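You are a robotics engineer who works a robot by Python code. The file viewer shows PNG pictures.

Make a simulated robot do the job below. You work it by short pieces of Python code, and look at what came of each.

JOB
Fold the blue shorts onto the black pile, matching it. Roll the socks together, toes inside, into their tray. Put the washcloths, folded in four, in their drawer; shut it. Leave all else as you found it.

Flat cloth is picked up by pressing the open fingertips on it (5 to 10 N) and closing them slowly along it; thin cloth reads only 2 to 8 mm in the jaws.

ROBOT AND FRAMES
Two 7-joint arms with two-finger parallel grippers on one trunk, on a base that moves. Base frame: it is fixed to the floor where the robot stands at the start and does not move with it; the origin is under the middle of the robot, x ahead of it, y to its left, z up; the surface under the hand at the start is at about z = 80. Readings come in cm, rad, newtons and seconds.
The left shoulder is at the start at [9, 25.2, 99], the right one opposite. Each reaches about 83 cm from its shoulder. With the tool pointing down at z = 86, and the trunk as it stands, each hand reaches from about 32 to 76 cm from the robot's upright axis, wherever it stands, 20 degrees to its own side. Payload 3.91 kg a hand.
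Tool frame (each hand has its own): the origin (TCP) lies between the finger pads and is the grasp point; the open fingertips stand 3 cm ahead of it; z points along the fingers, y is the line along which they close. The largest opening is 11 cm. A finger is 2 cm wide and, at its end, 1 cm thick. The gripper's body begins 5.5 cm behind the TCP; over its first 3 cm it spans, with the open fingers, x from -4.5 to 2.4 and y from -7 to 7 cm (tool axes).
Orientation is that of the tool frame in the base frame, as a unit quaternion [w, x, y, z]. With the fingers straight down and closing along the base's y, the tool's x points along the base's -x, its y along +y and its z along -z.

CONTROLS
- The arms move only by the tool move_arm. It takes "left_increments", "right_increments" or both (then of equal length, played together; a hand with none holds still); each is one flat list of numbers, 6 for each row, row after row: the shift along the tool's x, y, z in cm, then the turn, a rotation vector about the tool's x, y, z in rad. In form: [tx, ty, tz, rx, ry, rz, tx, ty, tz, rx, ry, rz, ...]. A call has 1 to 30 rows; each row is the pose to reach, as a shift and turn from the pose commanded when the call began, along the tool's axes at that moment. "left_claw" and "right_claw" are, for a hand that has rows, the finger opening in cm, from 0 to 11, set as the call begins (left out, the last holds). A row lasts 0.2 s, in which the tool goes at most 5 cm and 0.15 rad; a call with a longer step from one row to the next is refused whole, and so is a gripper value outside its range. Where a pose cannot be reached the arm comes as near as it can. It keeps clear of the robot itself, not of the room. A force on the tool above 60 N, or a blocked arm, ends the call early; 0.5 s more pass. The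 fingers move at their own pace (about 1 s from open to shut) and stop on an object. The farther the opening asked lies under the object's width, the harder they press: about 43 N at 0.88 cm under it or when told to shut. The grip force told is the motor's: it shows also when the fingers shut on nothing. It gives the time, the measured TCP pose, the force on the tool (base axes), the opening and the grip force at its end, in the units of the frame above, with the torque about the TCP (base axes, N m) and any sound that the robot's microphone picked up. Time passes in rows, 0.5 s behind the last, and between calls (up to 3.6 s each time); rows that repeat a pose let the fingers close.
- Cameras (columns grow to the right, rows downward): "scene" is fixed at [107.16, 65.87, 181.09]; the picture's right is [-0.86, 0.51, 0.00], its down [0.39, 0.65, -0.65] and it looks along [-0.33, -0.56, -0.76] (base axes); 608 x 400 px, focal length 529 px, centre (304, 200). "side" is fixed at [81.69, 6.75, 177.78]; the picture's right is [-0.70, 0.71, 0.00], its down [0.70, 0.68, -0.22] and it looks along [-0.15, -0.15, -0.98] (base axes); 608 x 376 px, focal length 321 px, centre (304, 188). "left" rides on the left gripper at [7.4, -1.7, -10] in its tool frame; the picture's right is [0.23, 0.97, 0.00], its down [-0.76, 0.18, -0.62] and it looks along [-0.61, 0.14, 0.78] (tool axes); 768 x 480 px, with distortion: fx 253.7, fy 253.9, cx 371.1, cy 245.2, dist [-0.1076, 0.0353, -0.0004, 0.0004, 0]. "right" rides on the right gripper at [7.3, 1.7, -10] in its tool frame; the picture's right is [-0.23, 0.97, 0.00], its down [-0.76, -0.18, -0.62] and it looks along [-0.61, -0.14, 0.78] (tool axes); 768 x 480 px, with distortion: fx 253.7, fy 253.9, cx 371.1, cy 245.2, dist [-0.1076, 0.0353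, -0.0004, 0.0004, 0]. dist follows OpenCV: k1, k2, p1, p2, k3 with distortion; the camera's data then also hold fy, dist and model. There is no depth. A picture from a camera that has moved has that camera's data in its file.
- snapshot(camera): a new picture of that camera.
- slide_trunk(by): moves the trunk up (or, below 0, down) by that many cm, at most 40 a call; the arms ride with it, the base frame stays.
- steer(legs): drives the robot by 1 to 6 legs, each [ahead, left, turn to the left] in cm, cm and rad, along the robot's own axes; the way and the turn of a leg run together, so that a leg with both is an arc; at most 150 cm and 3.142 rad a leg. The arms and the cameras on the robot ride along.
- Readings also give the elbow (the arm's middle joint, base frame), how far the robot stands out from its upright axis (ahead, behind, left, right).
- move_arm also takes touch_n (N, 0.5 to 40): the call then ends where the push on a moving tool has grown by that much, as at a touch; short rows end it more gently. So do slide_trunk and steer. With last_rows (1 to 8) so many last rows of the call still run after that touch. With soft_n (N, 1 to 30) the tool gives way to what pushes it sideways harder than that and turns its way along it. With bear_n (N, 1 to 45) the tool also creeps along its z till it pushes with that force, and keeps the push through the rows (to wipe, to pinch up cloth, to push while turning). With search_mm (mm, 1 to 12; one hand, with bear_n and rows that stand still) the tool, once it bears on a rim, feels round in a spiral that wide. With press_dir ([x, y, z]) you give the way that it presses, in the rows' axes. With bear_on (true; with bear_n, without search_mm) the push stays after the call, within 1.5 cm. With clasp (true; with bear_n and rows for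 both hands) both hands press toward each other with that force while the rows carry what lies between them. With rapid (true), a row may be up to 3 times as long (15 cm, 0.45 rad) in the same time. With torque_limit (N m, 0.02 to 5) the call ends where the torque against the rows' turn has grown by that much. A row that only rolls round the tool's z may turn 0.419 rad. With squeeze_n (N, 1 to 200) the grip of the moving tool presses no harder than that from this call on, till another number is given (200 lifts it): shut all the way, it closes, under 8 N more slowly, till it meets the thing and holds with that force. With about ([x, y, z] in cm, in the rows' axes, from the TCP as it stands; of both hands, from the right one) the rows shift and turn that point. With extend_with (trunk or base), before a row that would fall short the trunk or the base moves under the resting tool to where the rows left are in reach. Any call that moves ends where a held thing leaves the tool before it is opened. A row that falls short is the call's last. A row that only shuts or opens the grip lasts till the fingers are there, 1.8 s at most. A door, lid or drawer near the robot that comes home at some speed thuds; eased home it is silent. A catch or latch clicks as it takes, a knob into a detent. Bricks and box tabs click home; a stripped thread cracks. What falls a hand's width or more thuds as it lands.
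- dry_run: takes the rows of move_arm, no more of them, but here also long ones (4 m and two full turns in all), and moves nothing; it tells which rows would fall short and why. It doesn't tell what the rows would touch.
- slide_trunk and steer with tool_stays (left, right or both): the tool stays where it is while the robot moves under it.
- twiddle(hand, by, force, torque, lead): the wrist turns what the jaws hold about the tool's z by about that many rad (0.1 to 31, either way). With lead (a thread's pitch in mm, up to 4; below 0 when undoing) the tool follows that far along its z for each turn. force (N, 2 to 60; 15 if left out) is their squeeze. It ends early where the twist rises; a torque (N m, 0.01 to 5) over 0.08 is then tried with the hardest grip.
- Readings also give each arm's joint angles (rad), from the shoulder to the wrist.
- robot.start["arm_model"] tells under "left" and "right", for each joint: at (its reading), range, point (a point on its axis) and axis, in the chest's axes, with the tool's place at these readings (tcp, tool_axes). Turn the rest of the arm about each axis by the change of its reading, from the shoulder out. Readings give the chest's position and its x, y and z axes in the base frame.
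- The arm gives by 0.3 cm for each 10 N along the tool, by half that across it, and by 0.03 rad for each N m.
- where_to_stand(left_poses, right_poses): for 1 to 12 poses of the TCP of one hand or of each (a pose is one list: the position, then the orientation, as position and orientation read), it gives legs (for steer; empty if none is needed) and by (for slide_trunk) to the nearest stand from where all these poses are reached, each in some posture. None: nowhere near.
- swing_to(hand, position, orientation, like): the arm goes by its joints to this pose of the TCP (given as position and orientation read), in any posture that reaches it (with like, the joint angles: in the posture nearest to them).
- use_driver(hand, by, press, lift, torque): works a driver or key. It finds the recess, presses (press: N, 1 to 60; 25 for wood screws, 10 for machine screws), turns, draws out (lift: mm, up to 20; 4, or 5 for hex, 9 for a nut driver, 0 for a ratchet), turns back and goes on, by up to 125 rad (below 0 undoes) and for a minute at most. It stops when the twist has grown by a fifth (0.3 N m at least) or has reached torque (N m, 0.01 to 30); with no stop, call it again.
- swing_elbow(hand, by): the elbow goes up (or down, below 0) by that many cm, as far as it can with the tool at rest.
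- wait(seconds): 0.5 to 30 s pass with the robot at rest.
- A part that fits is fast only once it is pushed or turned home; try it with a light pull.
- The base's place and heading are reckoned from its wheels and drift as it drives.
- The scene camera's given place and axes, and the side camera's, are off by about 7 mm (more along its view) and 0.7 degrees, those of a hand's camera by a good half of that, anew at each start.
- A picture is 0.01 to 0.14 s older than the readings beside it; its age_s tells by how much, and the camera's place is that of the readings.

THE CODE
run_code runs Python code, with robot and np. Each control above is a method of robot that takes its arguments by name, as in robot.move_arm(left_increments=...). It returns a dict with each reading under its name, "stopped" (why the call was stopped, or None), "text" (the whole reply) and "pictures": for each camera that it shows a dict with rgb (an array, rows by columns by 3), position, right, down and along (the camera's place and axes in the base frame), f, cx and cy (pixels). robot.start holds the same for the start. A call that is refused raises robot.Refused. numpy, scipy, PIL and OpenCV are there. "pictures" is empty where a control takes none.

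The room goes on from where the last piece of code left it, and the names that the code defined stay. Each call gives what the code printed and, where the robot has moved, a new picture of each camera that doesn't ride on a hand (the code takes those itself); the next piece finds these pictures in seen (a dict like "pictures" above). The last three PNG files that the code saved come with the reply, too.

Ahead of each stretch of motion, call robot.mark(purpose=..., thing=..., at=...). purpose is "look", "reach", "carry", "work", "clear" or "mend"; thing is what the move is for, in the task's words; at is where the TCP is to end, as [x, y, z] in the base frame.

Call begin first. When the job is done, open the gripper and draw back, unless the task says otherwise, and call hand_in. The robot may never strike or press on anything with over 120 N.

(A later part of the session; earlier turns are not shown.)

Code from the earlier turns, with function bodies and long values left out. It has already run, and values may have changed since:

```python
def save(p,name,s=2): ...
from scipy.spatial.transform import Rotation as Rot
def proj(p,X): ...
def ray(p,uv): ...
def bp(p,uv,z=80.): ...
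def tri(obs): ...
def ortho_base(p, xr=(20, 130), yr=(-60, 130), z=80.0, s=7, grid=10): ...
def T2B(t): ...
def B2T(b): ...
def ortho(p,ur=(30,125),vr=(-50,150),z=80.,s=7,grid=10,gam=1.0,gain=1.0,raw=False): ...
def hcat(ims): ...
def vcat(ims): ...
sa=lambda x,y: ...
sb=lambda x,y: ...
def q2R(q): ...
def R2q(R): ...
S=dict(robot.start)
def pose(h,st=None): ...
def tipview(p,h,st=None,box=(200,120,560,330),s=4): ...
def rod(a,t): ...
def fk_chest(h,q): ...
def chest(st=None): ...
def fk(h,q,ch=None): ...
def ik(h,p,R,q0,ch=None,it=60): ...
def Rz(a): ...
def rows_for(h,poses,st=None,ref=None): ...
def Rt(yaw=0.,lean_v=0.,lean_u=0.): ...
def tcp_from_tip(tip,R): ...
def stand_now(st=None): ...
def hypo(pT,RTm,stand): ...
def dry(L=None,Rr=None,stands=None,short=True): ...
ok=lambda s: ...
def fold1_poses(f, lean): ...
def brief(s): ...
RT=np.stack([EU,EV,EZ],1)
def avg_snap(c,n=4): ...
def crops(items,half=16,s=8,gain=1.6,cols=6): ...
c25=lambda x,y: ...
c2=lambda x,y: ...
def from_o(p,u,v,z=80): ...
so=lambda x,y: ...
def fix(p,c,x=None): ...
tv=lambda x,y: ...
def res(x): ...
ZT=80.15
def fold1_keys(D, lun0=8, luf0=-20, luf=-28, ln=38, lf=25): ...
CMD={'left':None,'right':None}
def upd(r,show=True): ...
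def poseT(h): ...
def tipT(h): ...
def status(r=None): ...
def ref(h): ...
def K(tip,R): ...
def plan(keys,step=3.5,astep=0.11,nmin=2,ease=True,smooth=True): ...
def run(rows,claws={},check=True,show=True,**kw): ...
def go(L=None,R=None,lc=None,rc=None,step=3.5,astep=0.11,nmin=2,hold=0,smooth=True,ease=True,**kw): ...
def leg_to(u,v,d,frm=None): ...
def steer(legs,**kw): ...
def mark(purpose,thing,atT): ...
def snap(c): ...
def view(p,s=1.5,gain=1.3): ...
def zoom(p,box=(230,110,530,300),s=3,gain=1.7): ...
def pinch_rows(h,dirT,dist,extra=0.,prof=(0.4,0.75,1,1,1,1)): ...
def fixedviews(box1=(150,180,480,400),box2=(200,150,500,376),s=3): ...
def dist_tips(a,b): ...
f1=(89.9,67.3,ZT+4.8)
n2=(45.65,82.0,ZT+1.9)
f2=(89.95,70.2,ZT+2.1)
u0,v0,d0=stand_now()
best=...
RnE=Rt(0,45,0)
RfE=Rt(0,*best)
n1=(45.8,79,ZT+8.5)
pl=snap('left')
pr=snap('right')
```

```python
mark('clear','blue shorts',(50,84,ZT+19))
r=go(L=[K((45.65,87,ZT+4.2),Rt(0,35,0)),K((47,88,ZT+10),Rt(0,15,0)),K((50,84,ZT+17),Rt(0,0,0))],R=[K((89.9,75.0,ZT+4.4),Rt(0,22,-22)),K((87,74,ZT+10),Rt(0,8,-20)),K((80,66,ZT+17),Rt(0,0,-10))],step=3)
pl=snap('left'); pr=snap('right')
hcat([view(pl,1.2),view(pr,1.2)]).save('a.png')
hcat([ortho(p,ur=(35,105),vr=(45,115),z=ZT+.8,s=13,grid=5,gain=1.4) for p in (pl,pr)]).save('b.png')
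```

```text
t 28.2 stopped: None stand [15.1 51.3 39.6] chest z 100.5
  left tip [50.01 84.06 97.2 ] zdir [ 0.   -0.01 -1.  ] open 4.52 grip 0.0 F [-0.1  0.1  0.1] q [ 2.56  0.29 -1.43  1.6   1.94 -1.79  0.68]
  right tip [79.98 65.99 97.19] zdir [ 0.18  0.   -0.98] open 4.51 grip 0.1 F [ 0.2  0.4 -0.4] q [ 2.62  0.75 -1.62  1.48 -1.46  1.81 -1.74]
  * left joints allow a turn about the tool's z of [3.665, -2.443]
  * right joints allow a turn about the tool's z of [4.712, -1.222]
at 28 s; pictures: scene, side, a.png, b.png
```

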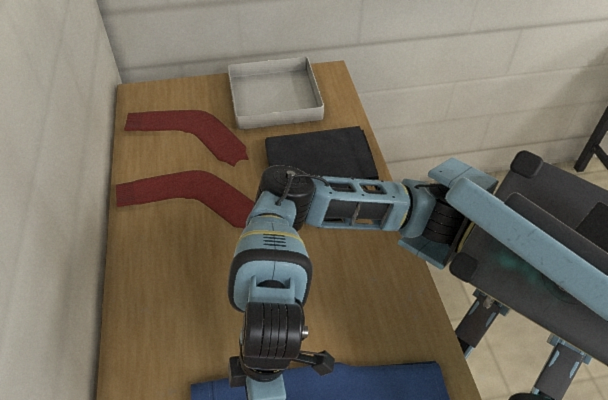

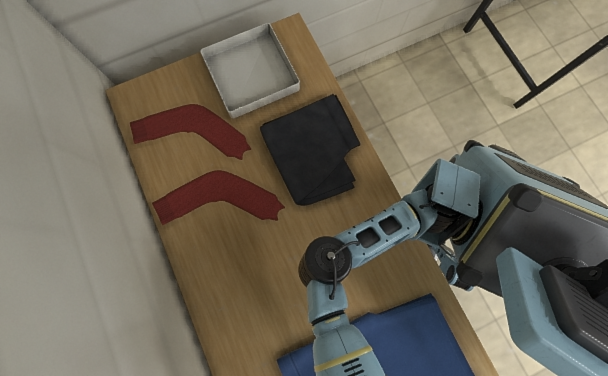

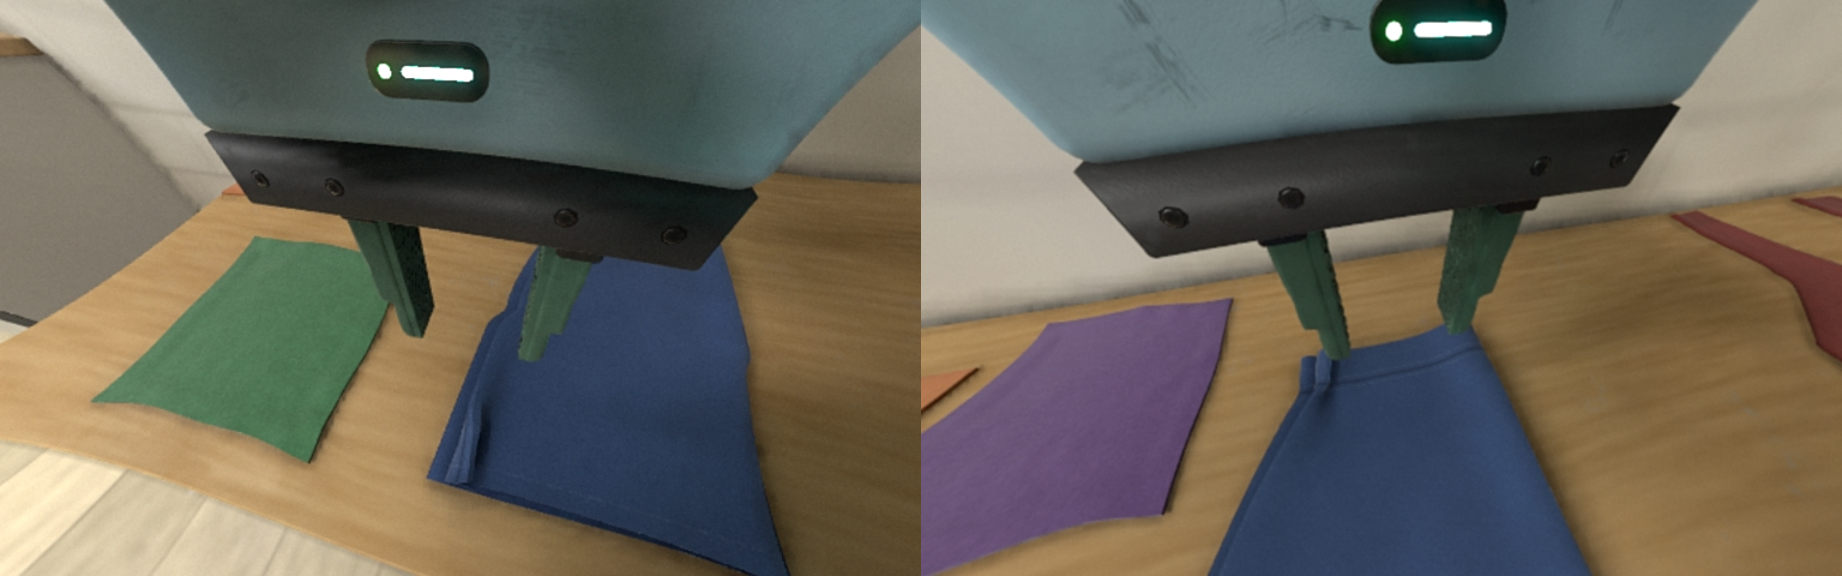

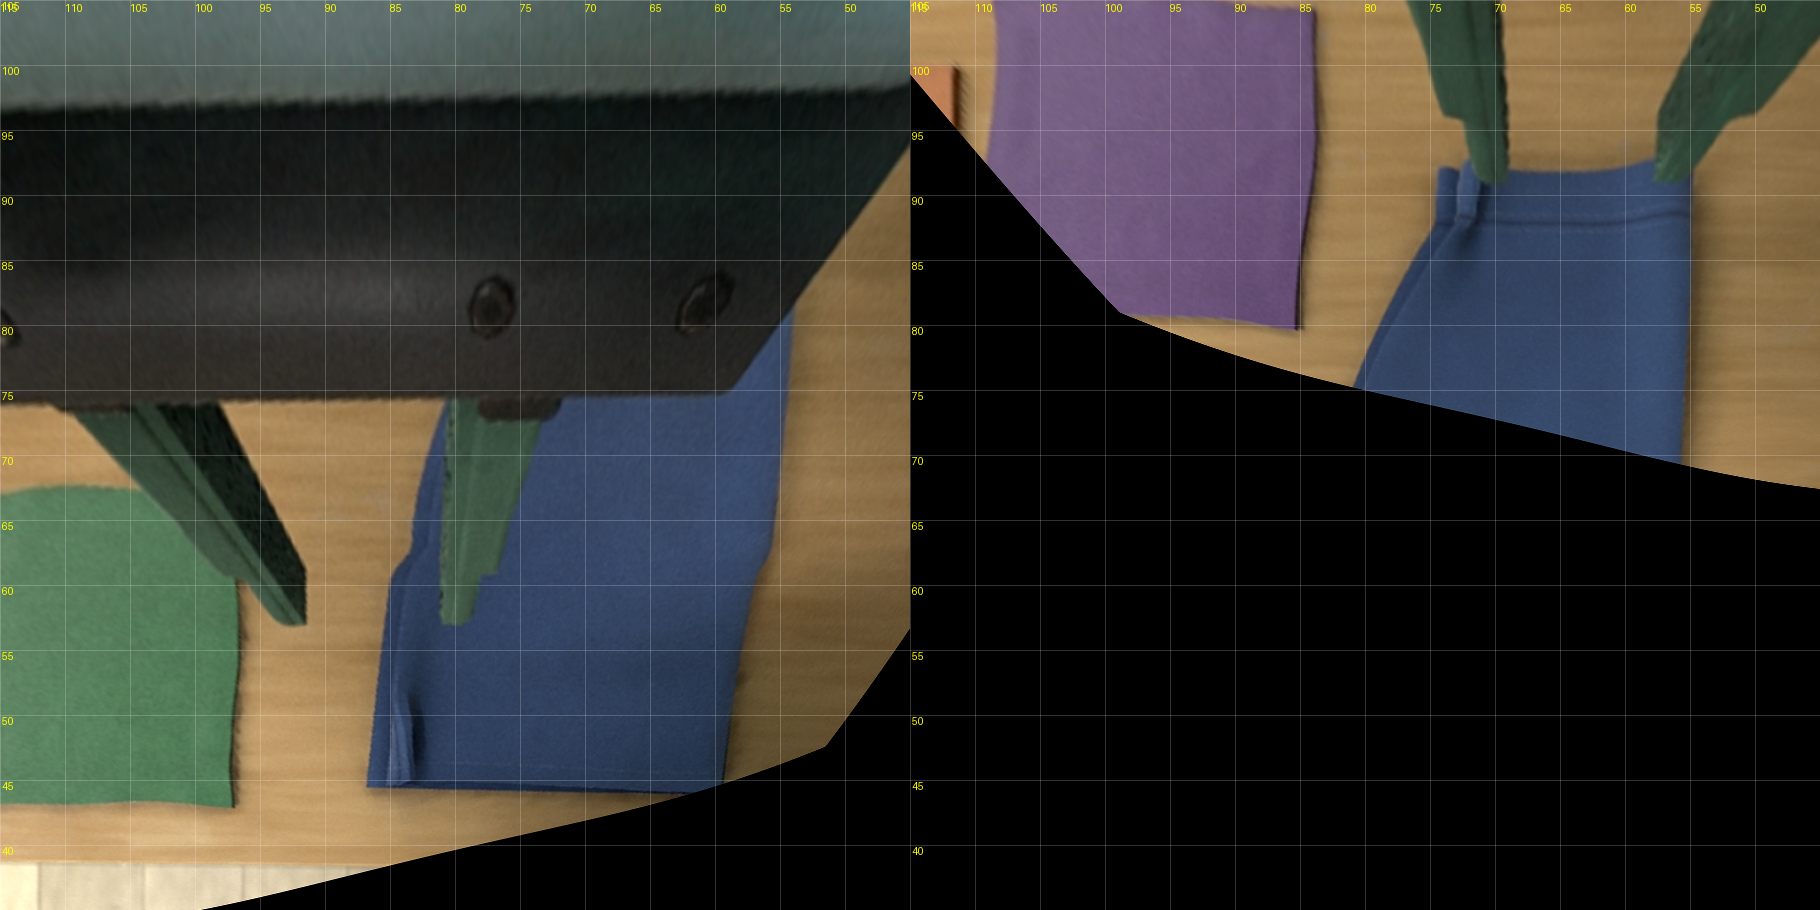

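```python
def RL(lu=0,out=10): return Rt(-90,out,lu)
def RR(lu=0,out=10): return Rt(90,-out,lu)
vl,vr=70.3,58.3
def sym(u,z,lu,out=10,vl=vl,vr=vr): return K((u,vl,z),RL(lu,out)),K((u,vr,z),RR(lu,out))
for u0 in (20,22,24):
  for out in (8,14):
    ks=[sym(89.7,ZT+5,6,out),sym(89.7,ZT,6,out),sym(87.5,ZT,6,out),sym(79,ZT+14,-15,out)]
    print(u0,out,brief(dry(L=[k[0] for k in ks],Rr=[k[1] for k in ks],stands=(u0,64.3,0))))
for u0 in (-8,-5,-2,1):
  for lu in (-40,-50):
    ks=[sym(79-22+u0,ZT+14,-15,12),sym(43,ZT+2.5,lu,12),sym(40,ZT+6,lu+5,12),sym(48,ZT+14,-10,12),sym(63.5,ZT+6,6,8,79,60),sym(63.5,ZT,6,8,79,60)]
    print(u0,lu,brief(dry(L=[k[0] for k in ks],Rr=[k[1] for k in ks],stands=(u0,64.3,0))))
```

```text
20 8 left  row 1, 2 (row 1: the arm is stretched; short by 1.5 cm and 0.052 rad | right row 1, 2, 3, 4 (row 1: joint 7 at its end (1 is at the shoulder); short by 12.0 cm and 0.96 rad
20 14 left  row 1, 2 (row 1: the arm is stretched; short by 0.8 cm and 0.017 rad | right row 1, 2, 3, 4 (row 1: joint 7 at its end (1 is at the shoulder); short by 11.9 cm and 0.96 rad
22 8 right row 1, 2, 3, 4 (row 1: joint 7 at its end (1 is at the shoulder); short by 11.3 cm and 0.925 rad
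22 14 right row 1, 2, 3, 4 (row 1: joint 7 at its end (1 is at the shoulder); short by 11.1 cm and 0.925 rad
24 8 right row 1, 2, 3, 4 (row 1: joint 7 at its end (1 is at the shoulder); short by 10.6 cm and 0.89 rad
24 14 right row 1, 2, 3, 4 (row 1: joint 7 at its end (1 is at the shoulder); short by 10.4 cm and 0.89 rad
-8 -40 left  row 5, 6 (row 5: the arm is stretched; short by 1.7 cm and 0.017 rad | right row 1, 2, 4, 5, 6 (row 1: joint 7 at its end (1 is at the shoulder); short by 5.4 cm and 0.506 rad
-8 -50 left  row 5, 6 (row 5: the arm is stretched; short by 1.7 cm and 0.017 rad | right row 1, 2, 4, 5, 6 (row 1: joint 7 at its end (1 is at the shoulder); short by 5.4 cm and 0.506 rad
-5 -40 right row 1, 2, 4, 5, 6 (row 1: joint 7 at its end (1 is at the shoulder); short by 5.4 cm and 0.506 rad
-5 -50 right row 1, 2, 4, 5, 6 (row 1: joint 7 at its end (1 is at the shoulder); short by 5.4 cm and 0.506 rad
-2 -40 right row 1, 2, 4, 5, 6 (row 1: joint 7 at its end (1 is at the shoulder); short by 5.4 cm and 0.506 rad
-2 -50 left  row 2, 3 (row 2: joint 4 at its end (1 is at the shoulder); short by 0.5 cm and 0.017 rad | right row 1, 2, 3, 4, 5, 6 (row 1: joint 7 at its end (1 is at the shoulder); short by 5.4 cm and 0.506 rad
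1 -40 left  row 2, 3 (row 2: joint 4 at its end (1 is at the shoulder); short by 1.2 cm and 0.017 rad | right row 1, 2, 3, 4, 5, 6 (row 1: joint 7 at its end (1 is at the shoulder); short by 5.4 cm and 0.506 rad
1 -50 left  row 2, 3, 4 (row 2: joint 4 at its end (1 is at the shoulder); short by 3.3 cm and 0.087 rad | right row 1, 2, 3, 4, 5, 6 (row 1: joint 7 at its end (1 is at the shoulder); short by 5.4 cm and 0.506 rad
at 28 s; pictures: scene, side
```

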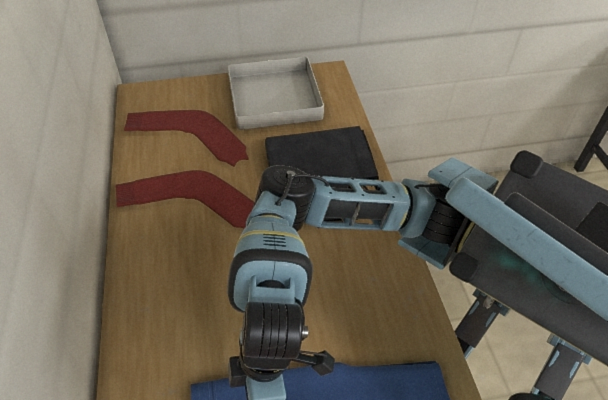

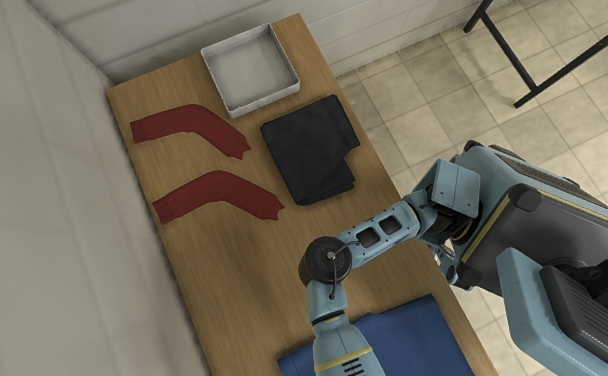

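```python
def RR(lu=0,out=10): return Rt(-90,-out,lu)
def sym(u,z,lu,ol=10,orr=14,vl=70.3,vr=58.3): return K((u,vl,z),RL(lu,ol)),K((u,vr,z),RR(lu,orr))
for u0 in (22,):
  for ol,orr in ((8,10),(10,16),(14,20)):
    ks=[sym(89.7,ZT+5,6,ol,orr),sym(89.7,ZT,6,ol,orr),sym(87.5,ZT,6,ol,orr),sym(79,ZT+14,-15,ol,orr)]
    print(u0,ol,orr,brief(dry(L=[k[0] for k in ks],Rr=[k[1] for k in ks],stands=(u0,64.3,0))))
for u0 in (-6,-4):
  for lu in (-40,-50):
    ks=[sym(79-22+u0,ZT+14,-15,10,16),sym(43,ZT+2.5,lu,10,16),sym(40,ZT+6,lu+5,10,16),sym(48,ZT+14,-10,10,16),sym(63.5,ZT+6,6,5,5,79,60),sym(63.5,ZT,6,5,5,79,60)]
    print(u0,lu,brief(dry(L=[k[0] for k in ks],Rr=[k[1] for k in ks],stands=(u0,64.3,0))))
hcat([zoom(pl,(340,30,480,200),5,1.8),zoom(pr,(350,120,500,270),5,1.8)]).save('a.png')
```

```text
22 8 10 ok
22 10 16 ok
22 14 20 ok
-6 -40 right row 5, 6 (row 5: the arm is stretched; short by 2.0 cm and 0.035 rad
-6 -50 right row 5, 6 (row 5: the arm is stretched; short by 2.0 cm and 0.035 rad
-4 -40 right row 5 (row 5: the arm is stretched; short by 0.5 cm and 0.0 rad
-4 -50 right row 3, 5 (row 3: joint 4 at its end (1 is at the shoulder); short by 2.0 cm and 0.035 rad
at 28 s; pictures: scene, side, a.png
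```

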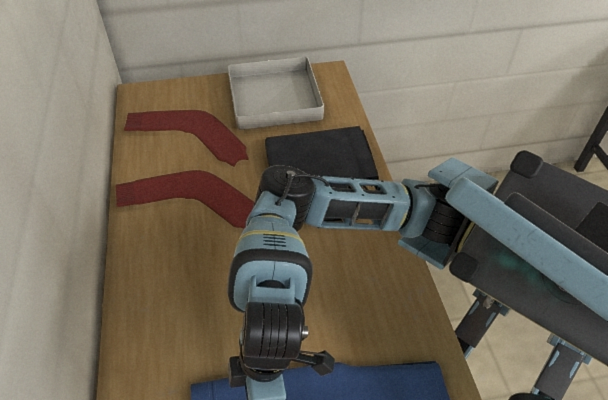

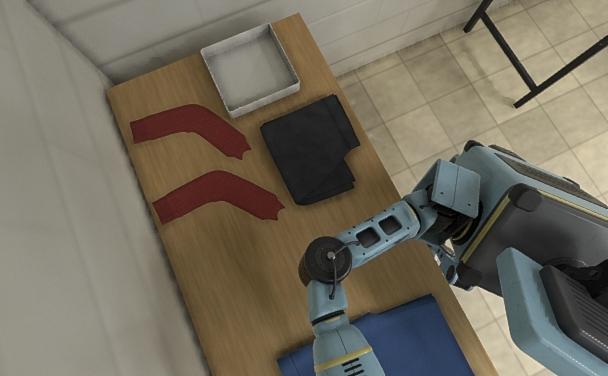

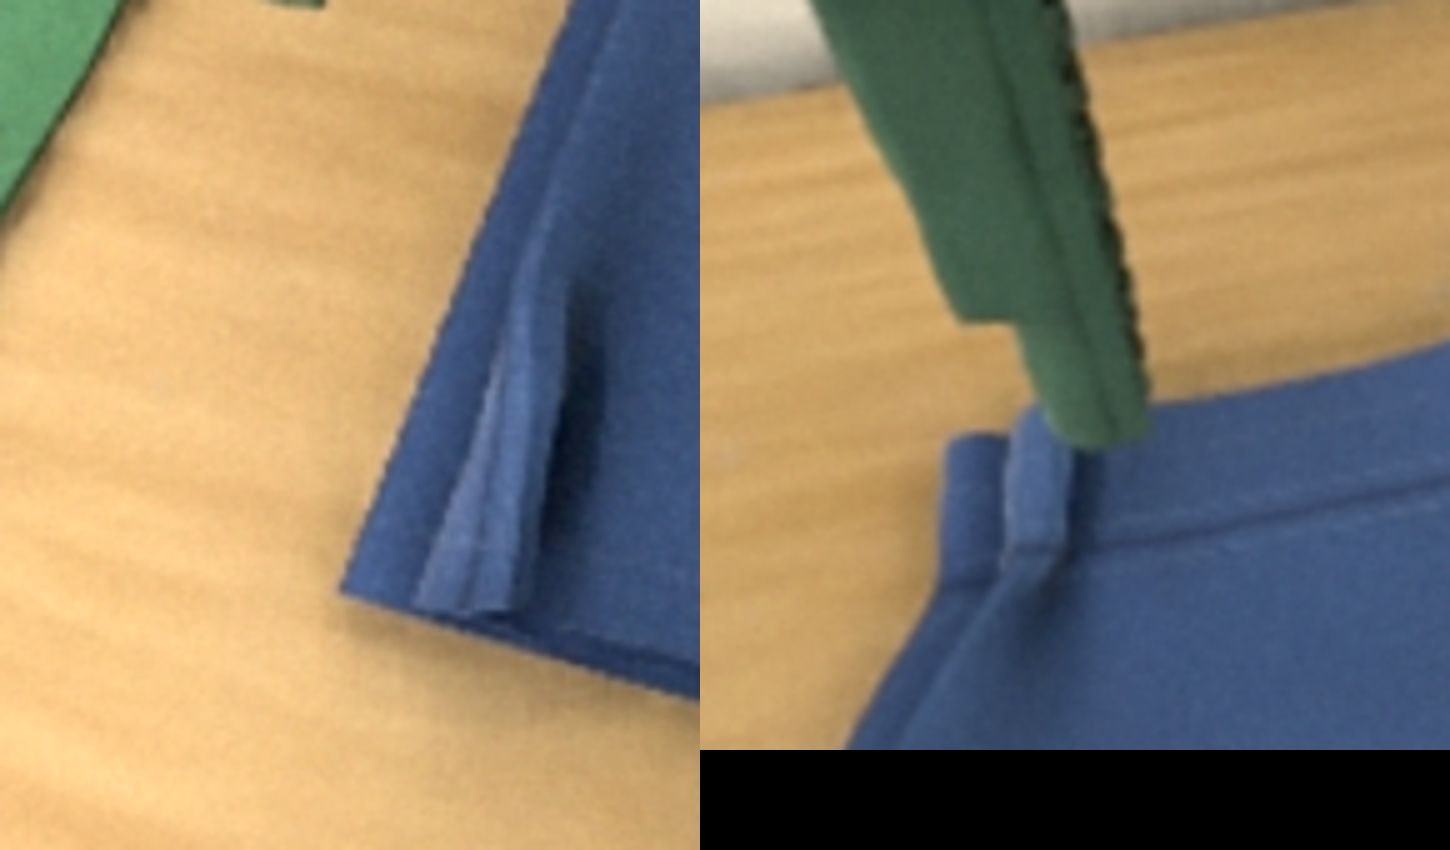

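```python
def bear(hands,n,rows=5,**kw):
    r=robot.move_arm(**{h+'_increments':[0.]*6*rows for h in hands},bear_n=n,**kw)
    for h in hands: CMD[h]=None
    return upd(r)
Ra=Rt(0,-5,0); Rb=Rt(0,-5,-14)
mark('work','blue shorts',(45.9,81.2,ZT+3.5))
r=go(L=[K((46.2,81.0,ZT+6),Ra),K((45.9,81.0,ZT+1.0),Ra)],R=[K((88.2,68.5,ZT+6.5),Rb),K((89.7,68.8,ZT+1.8),Rb)],lc=0.0,rc=0.0,step=3,show=False)
bear(['left','right'],4,6)
pl=snap('left'); pr=snap('right'); a=hcat([zoom(pl),zoom(pr)])
a.save('a.png')
```

```text
t 31.9 stopped: None stand [15.1 51.3 39.6] chest z 100.13
  left tip [45.89 81.04 80.45] zdir [-0.    0.08 -1.  ] open 0.0 grip 29.2 F [-0.4 -0.7  2.7] q [ 2.38  0.32 -1.65  1.98  1.67 -1.55  0.96]
  right tip [89.94 68.89 81.08] zdir [ 0.24  0.08 -0.97] open 0.0 grip 33.0 F [-0.6 -0.4  1.8] q [ 2.35  0.72 -1.72  1.26 -1.65  1.4  -1.89]
  * left_mean force [-0.27, -0.11, 0.85]
  * right_mean force [-0.15, 0.31, 0.22]
  * left joints allow a turn about the tool's z of [3.84, -2.269]
  * right joints allow a turn about the tool's z of [4.887, -1.047]
at 32 s; pictures: scene, side, a.png
```

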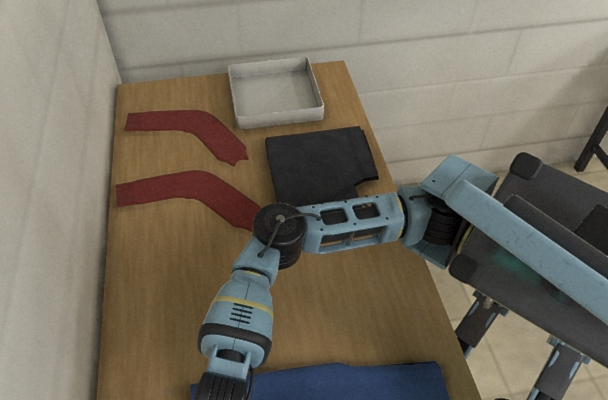

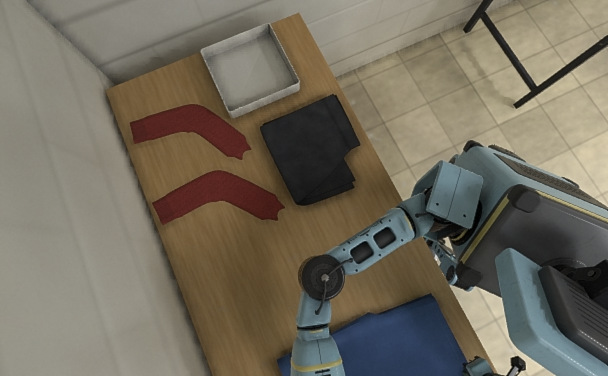

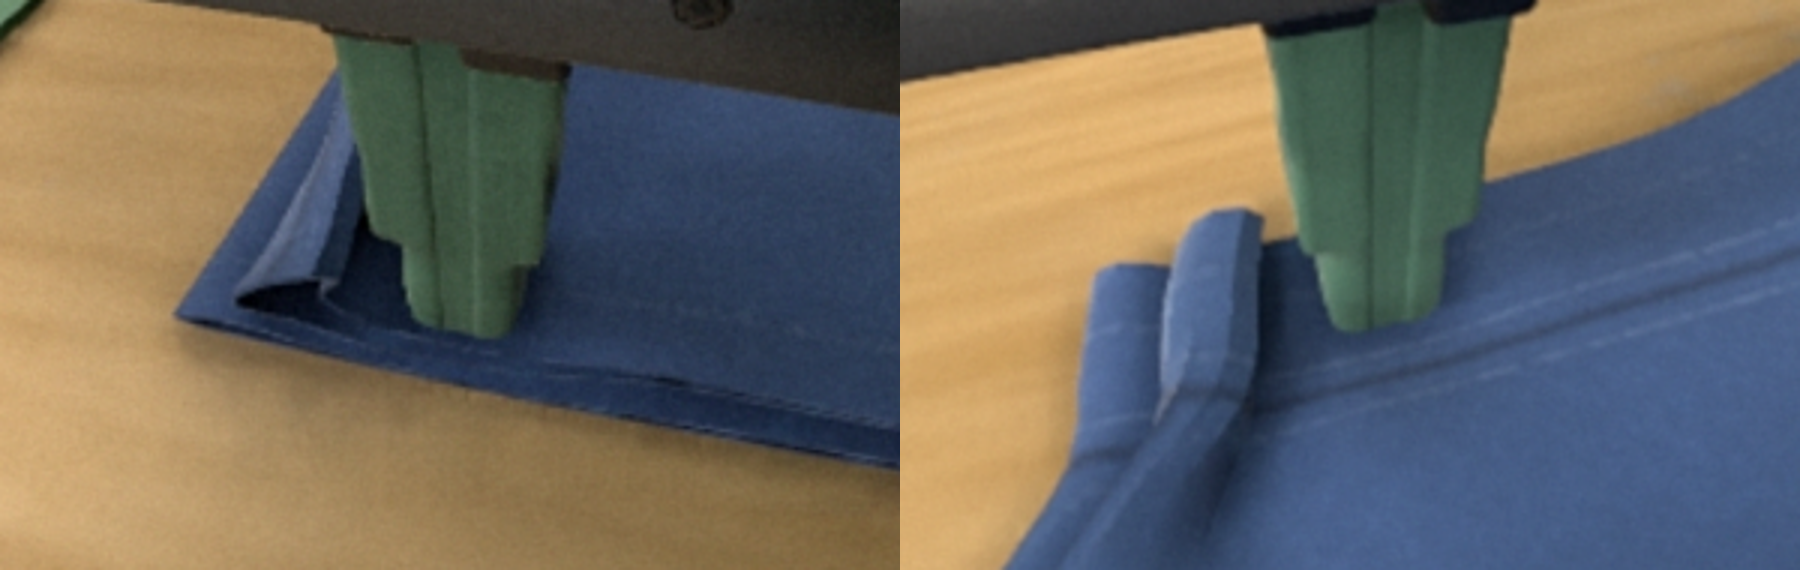

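```python
def rel_rows(h,fn,n):
    """fn(f)->(tip,R) in table frame, relative to the measured pose (keeps any press)"""
    ps=[K(*fn(f)) for f in n]
    return rows_for(h,[(T2B(p),RT@R) for p,R in ps],ref=pose(h))
args={}
for h in ('left','right'):
    t0_=tipT(h); R_=poseT(h)[1]
    def fn(f,t0_=t0_,R_=R_):
        a,b=f
        Rn_=Rot.from_rotvec([-np.radians(5.5*b),0,0]).as_matrix()@R_
        return t0_+np.array([0,2.4*a,0.21*a-0.29*b]),Rn_
    args[h+'_increments']=rel_rows(h,fn,[(.7,0),(1,0),(1,0),(1,.5),(1,1),(1,1),(1,1)])
    args[h+'_claw']=4.8
mark('work','blue shorts',tipT('left')+[0,2.4,3])
r=robot.move_arm(**args,bear_n=4); upd(r); CMD['left']=CMD['right']=None
pl=snap('left'); pr=snap('right'); hcat([zoom(pl),zoom(pr)]).save('a.png')
```

```text
t 33.5 stopped: None stand [15.1 51.3 39.6] chest z 100.13
  left tip [45.86 83.43 80.41] zdir [ 0.   -0.01 -1.  ] open 4.76 grip 0.4 F [-0.1 -0.1  3.1] q [ 2.35  0.42 -1.62  1.96  1.7  -1.52  0.84]
  right tip [89.9  71.36 81.01] zdir [ 0.24 -0.01 -0.97] open 4.76 grip 0.1 F [ 0.1 -0.1  2.5] q [ 2.35  0.58 -1.74  1.09 -1.66  1.47 -1.93]
  * left_mean force [-0.14, -0.52, 2.98]
  * right_mean force [0.11, -0.36, 2.44]
  * left joints allow a turn about the tool's z of [3.84, -2.094]
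  * right joints allow a turn about the tool's z of [4.887, -1.047]
at 34 s; pictures: scene, side, a.png
```

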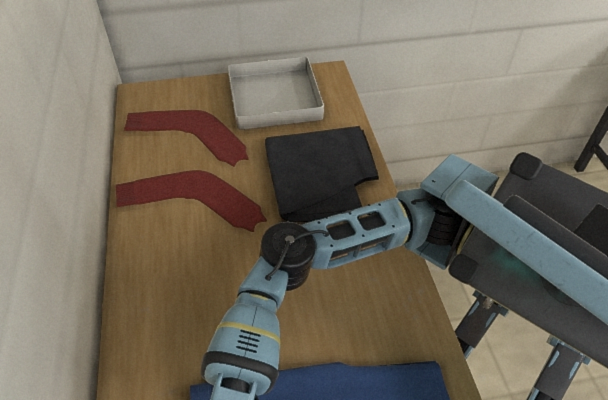

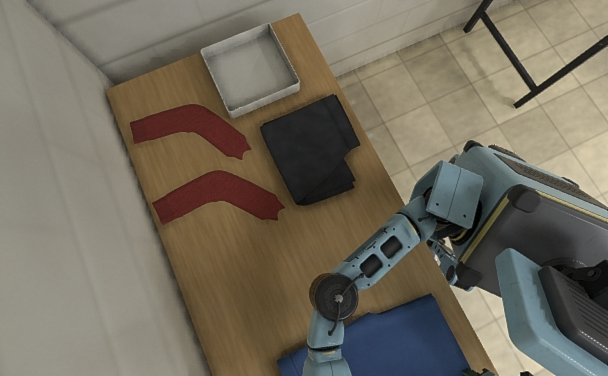

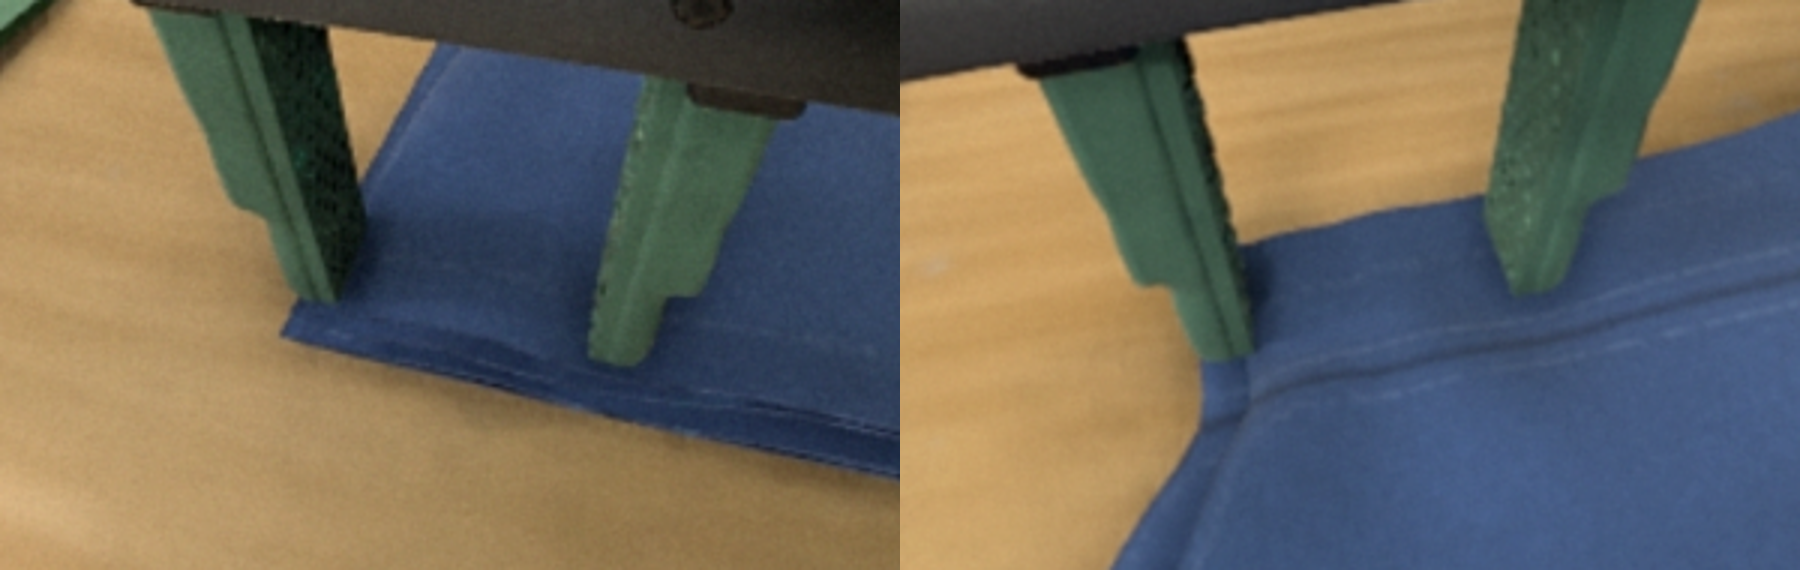

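```python
mark('reach','blue shorts',(89.7,58.3,ZT+8))
r=go(L=[K((45.9,83.5,ZT+5),Rt(0,0,0)),K((49,91,ZT+14),Rt(-25,0,0))],R=[K((89,71,ZT+5.5),Rt(0,0,-14)),K((85,58,ZT+14),Rt(-45,-8,-6))],step=3.5,show=False)
pl=snap('left'); pr=snap('right'); a=hcat([view(pl,1.2),view(pr,1.2)]); a.save('a.png')
r=steer([leg_to(22.3,64.3,0)],tool_stays='right')
pl=snap('left'); pr=snap('right'); hcat([view(pl,1.2),view(pr,1.2)]).save('b.png')
```

```text
t 42.1 stopped: None stand [22.1 64.   0.5] chest z 100.22
  left tip [73.9  73.84 93.99] zdir [ 0.  0. -1.] open 4.76 grip 0.0 F [ 0.1 -0.1 -0.1] q [ 2.48  0.42 -1.44  1.61  1.84 -1.8   0.11]
  right tip [85.11 58.74 93.91] zdir [ 0.1   0.14 -0.98] open 4.76 grip 0.0 F [ 0.3  0.3 -0.1] q [ 2.5   0.29 -1.54  1.2  -1.35  1.6  -1.4 ]
at 42 s; pictures: scene, side, a.png, b.png
```

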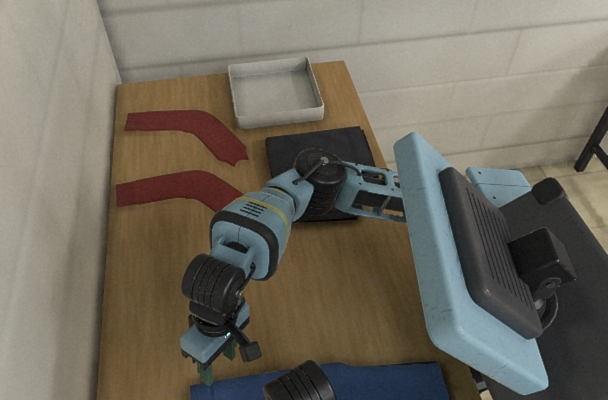

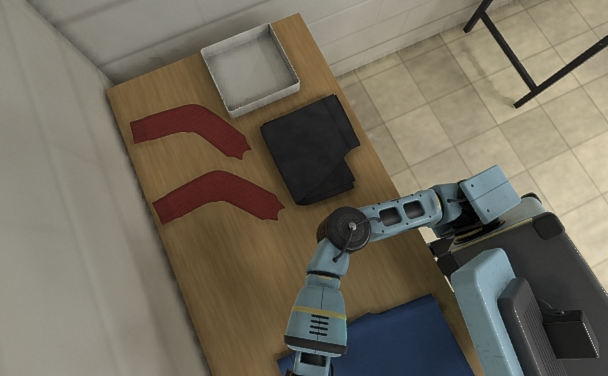

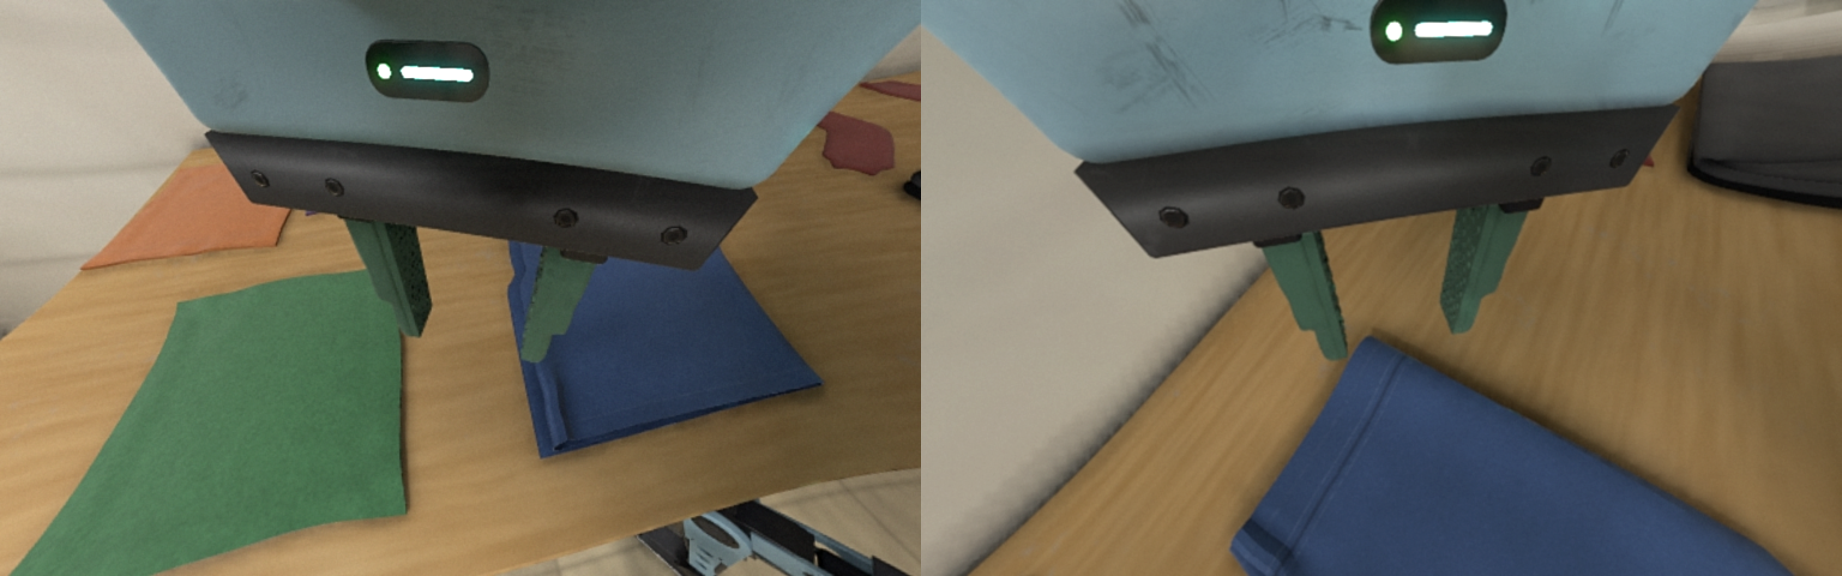

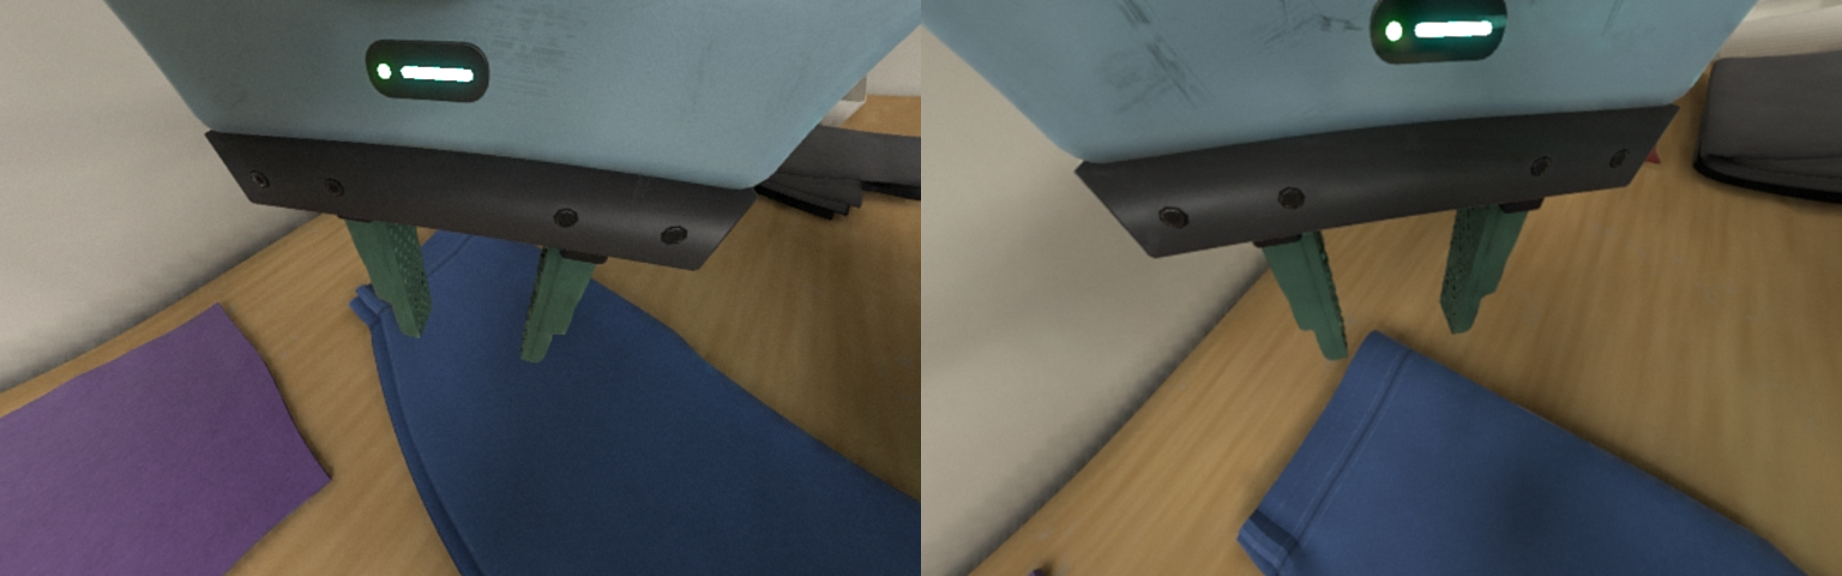

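```python
hcat([ortho(p,ur=(60,100),vr=(48,88),z=ZT+.9,s=22,grid=2,gain=1.6) for p in (pl,pr)]).save('a.png')
sd=snap('side'); sc=snap('scene')
hcat([ortho(p,ur=(35,100),vr=(45,90),z=ZT+.6,s=14,grid=5,gain=1.4) for p in (sd,sc)]).save('b.png')
```

```text
at 42 s; pictures: a.png, b.png
```

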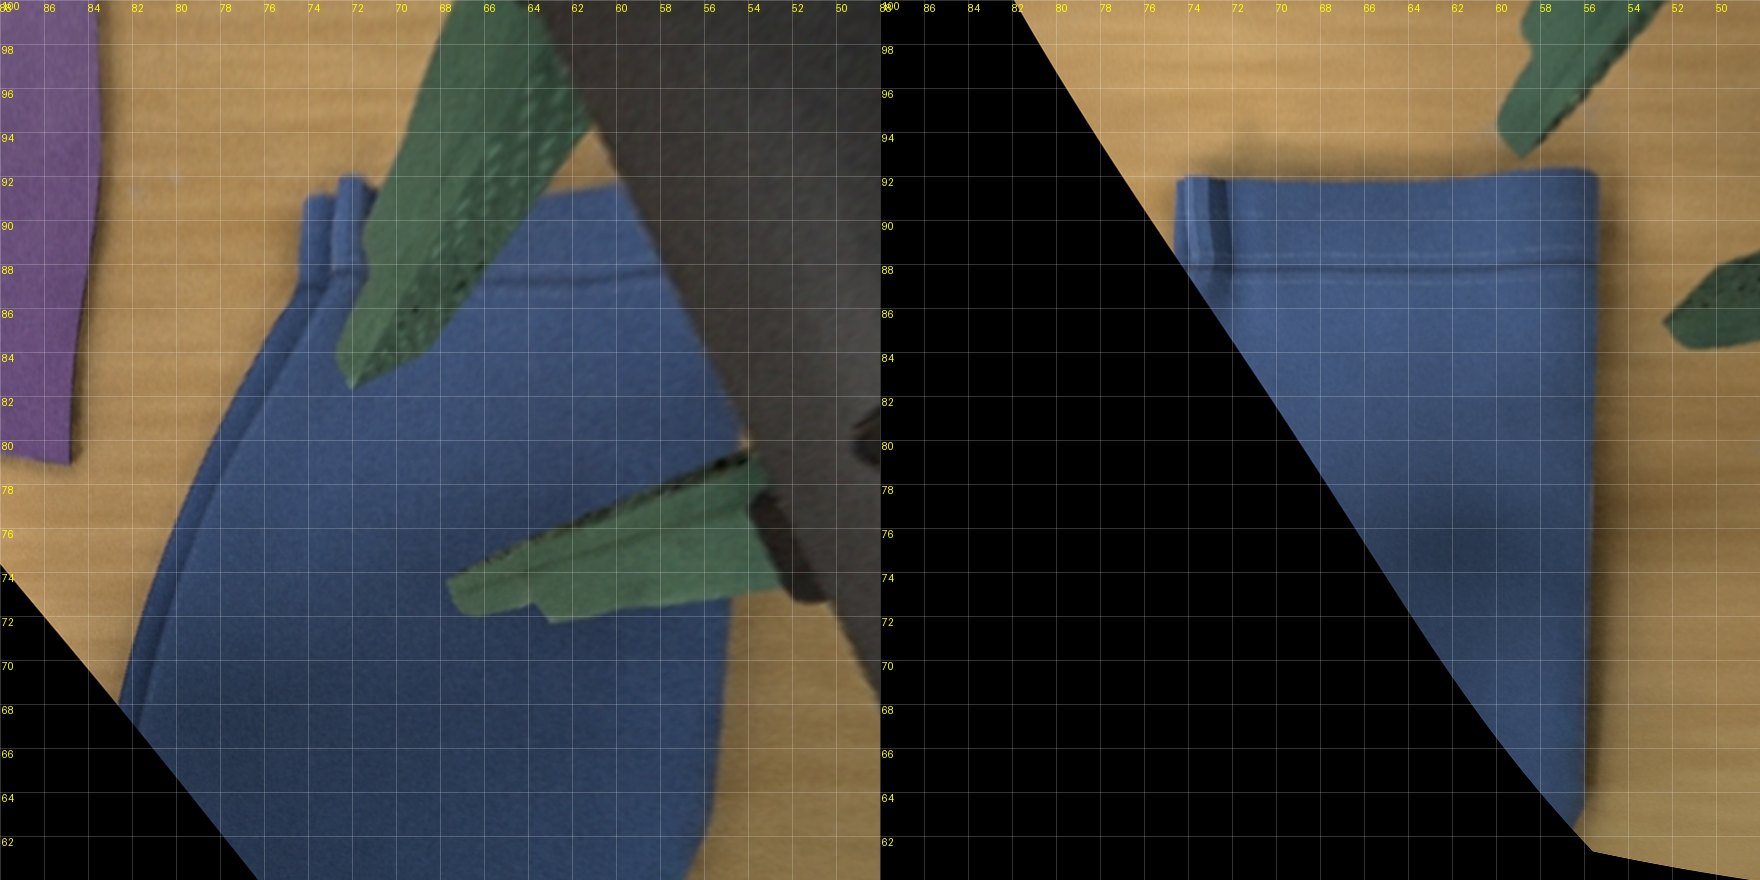

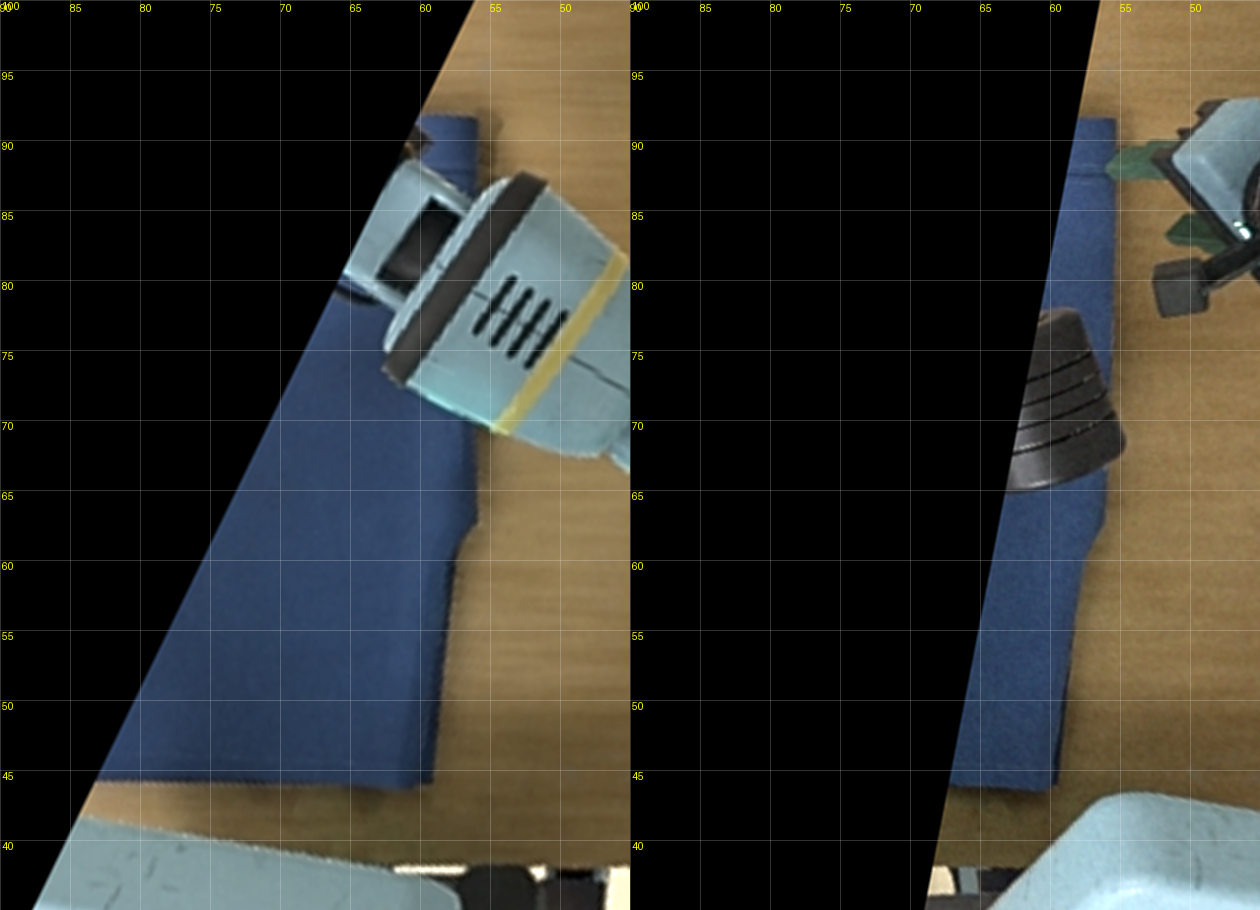

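```python
vl,vr=68.8,58.6
RLp=RL(7,12); RRp=RR(7,16)
mark('reach','blue shorts',(90,vr,ZT+7))
r=go(L=[K((84,72,ZT+9),Rt(-80,8,3)),K((90.0,vl+.8,ZT+4),RLp)],R=[K((88,57.8,ZT+9),Rt(-72,-13,2)),K((90.6,vr-1.1,ZT+4),RRp)],lc=4.0,rc=4.0,step=3.5)
pl=snap('left'); pr=snap('right'); hcat([view(pl,1.2),view(pr,1.2)]).save('a.png')
hcat([ortho(p,ur=(78,100),vr=(50,80),z=ZT+.9,s=30,grid=1,gain=1.6) for p in (pl,pr)]).save('b.png')
```

```text
t 44.7 stopped: None stand [22.1 64.   0.5] chest z 100.2
  left tip [89.92 69.59 84.11] zdir [-0.12 -0.21 -0.97] open 3.96 grip 0.0 F [0.1 0.1 0. ] q [ 2.28 -0.05 -1.44  0.42  1.74 -1.71 -1.09]
  right tip [90.57 57.53 84.18] zdir [-0.12  0.27 -0.95] open 3.96 grip 0.1 F [ 0.1  1.  -0.1] q [ 2.3   0.09 -1.56  0.57 -1.23  1.64 -1.07]
  * left joints allow a turn about the tool's z of [1.92, -4.014]
  * right joints allow a turn about the tool's z of [4.189, -1.92]
at 45 s; pictures: scene, side, a.png, b.png
```

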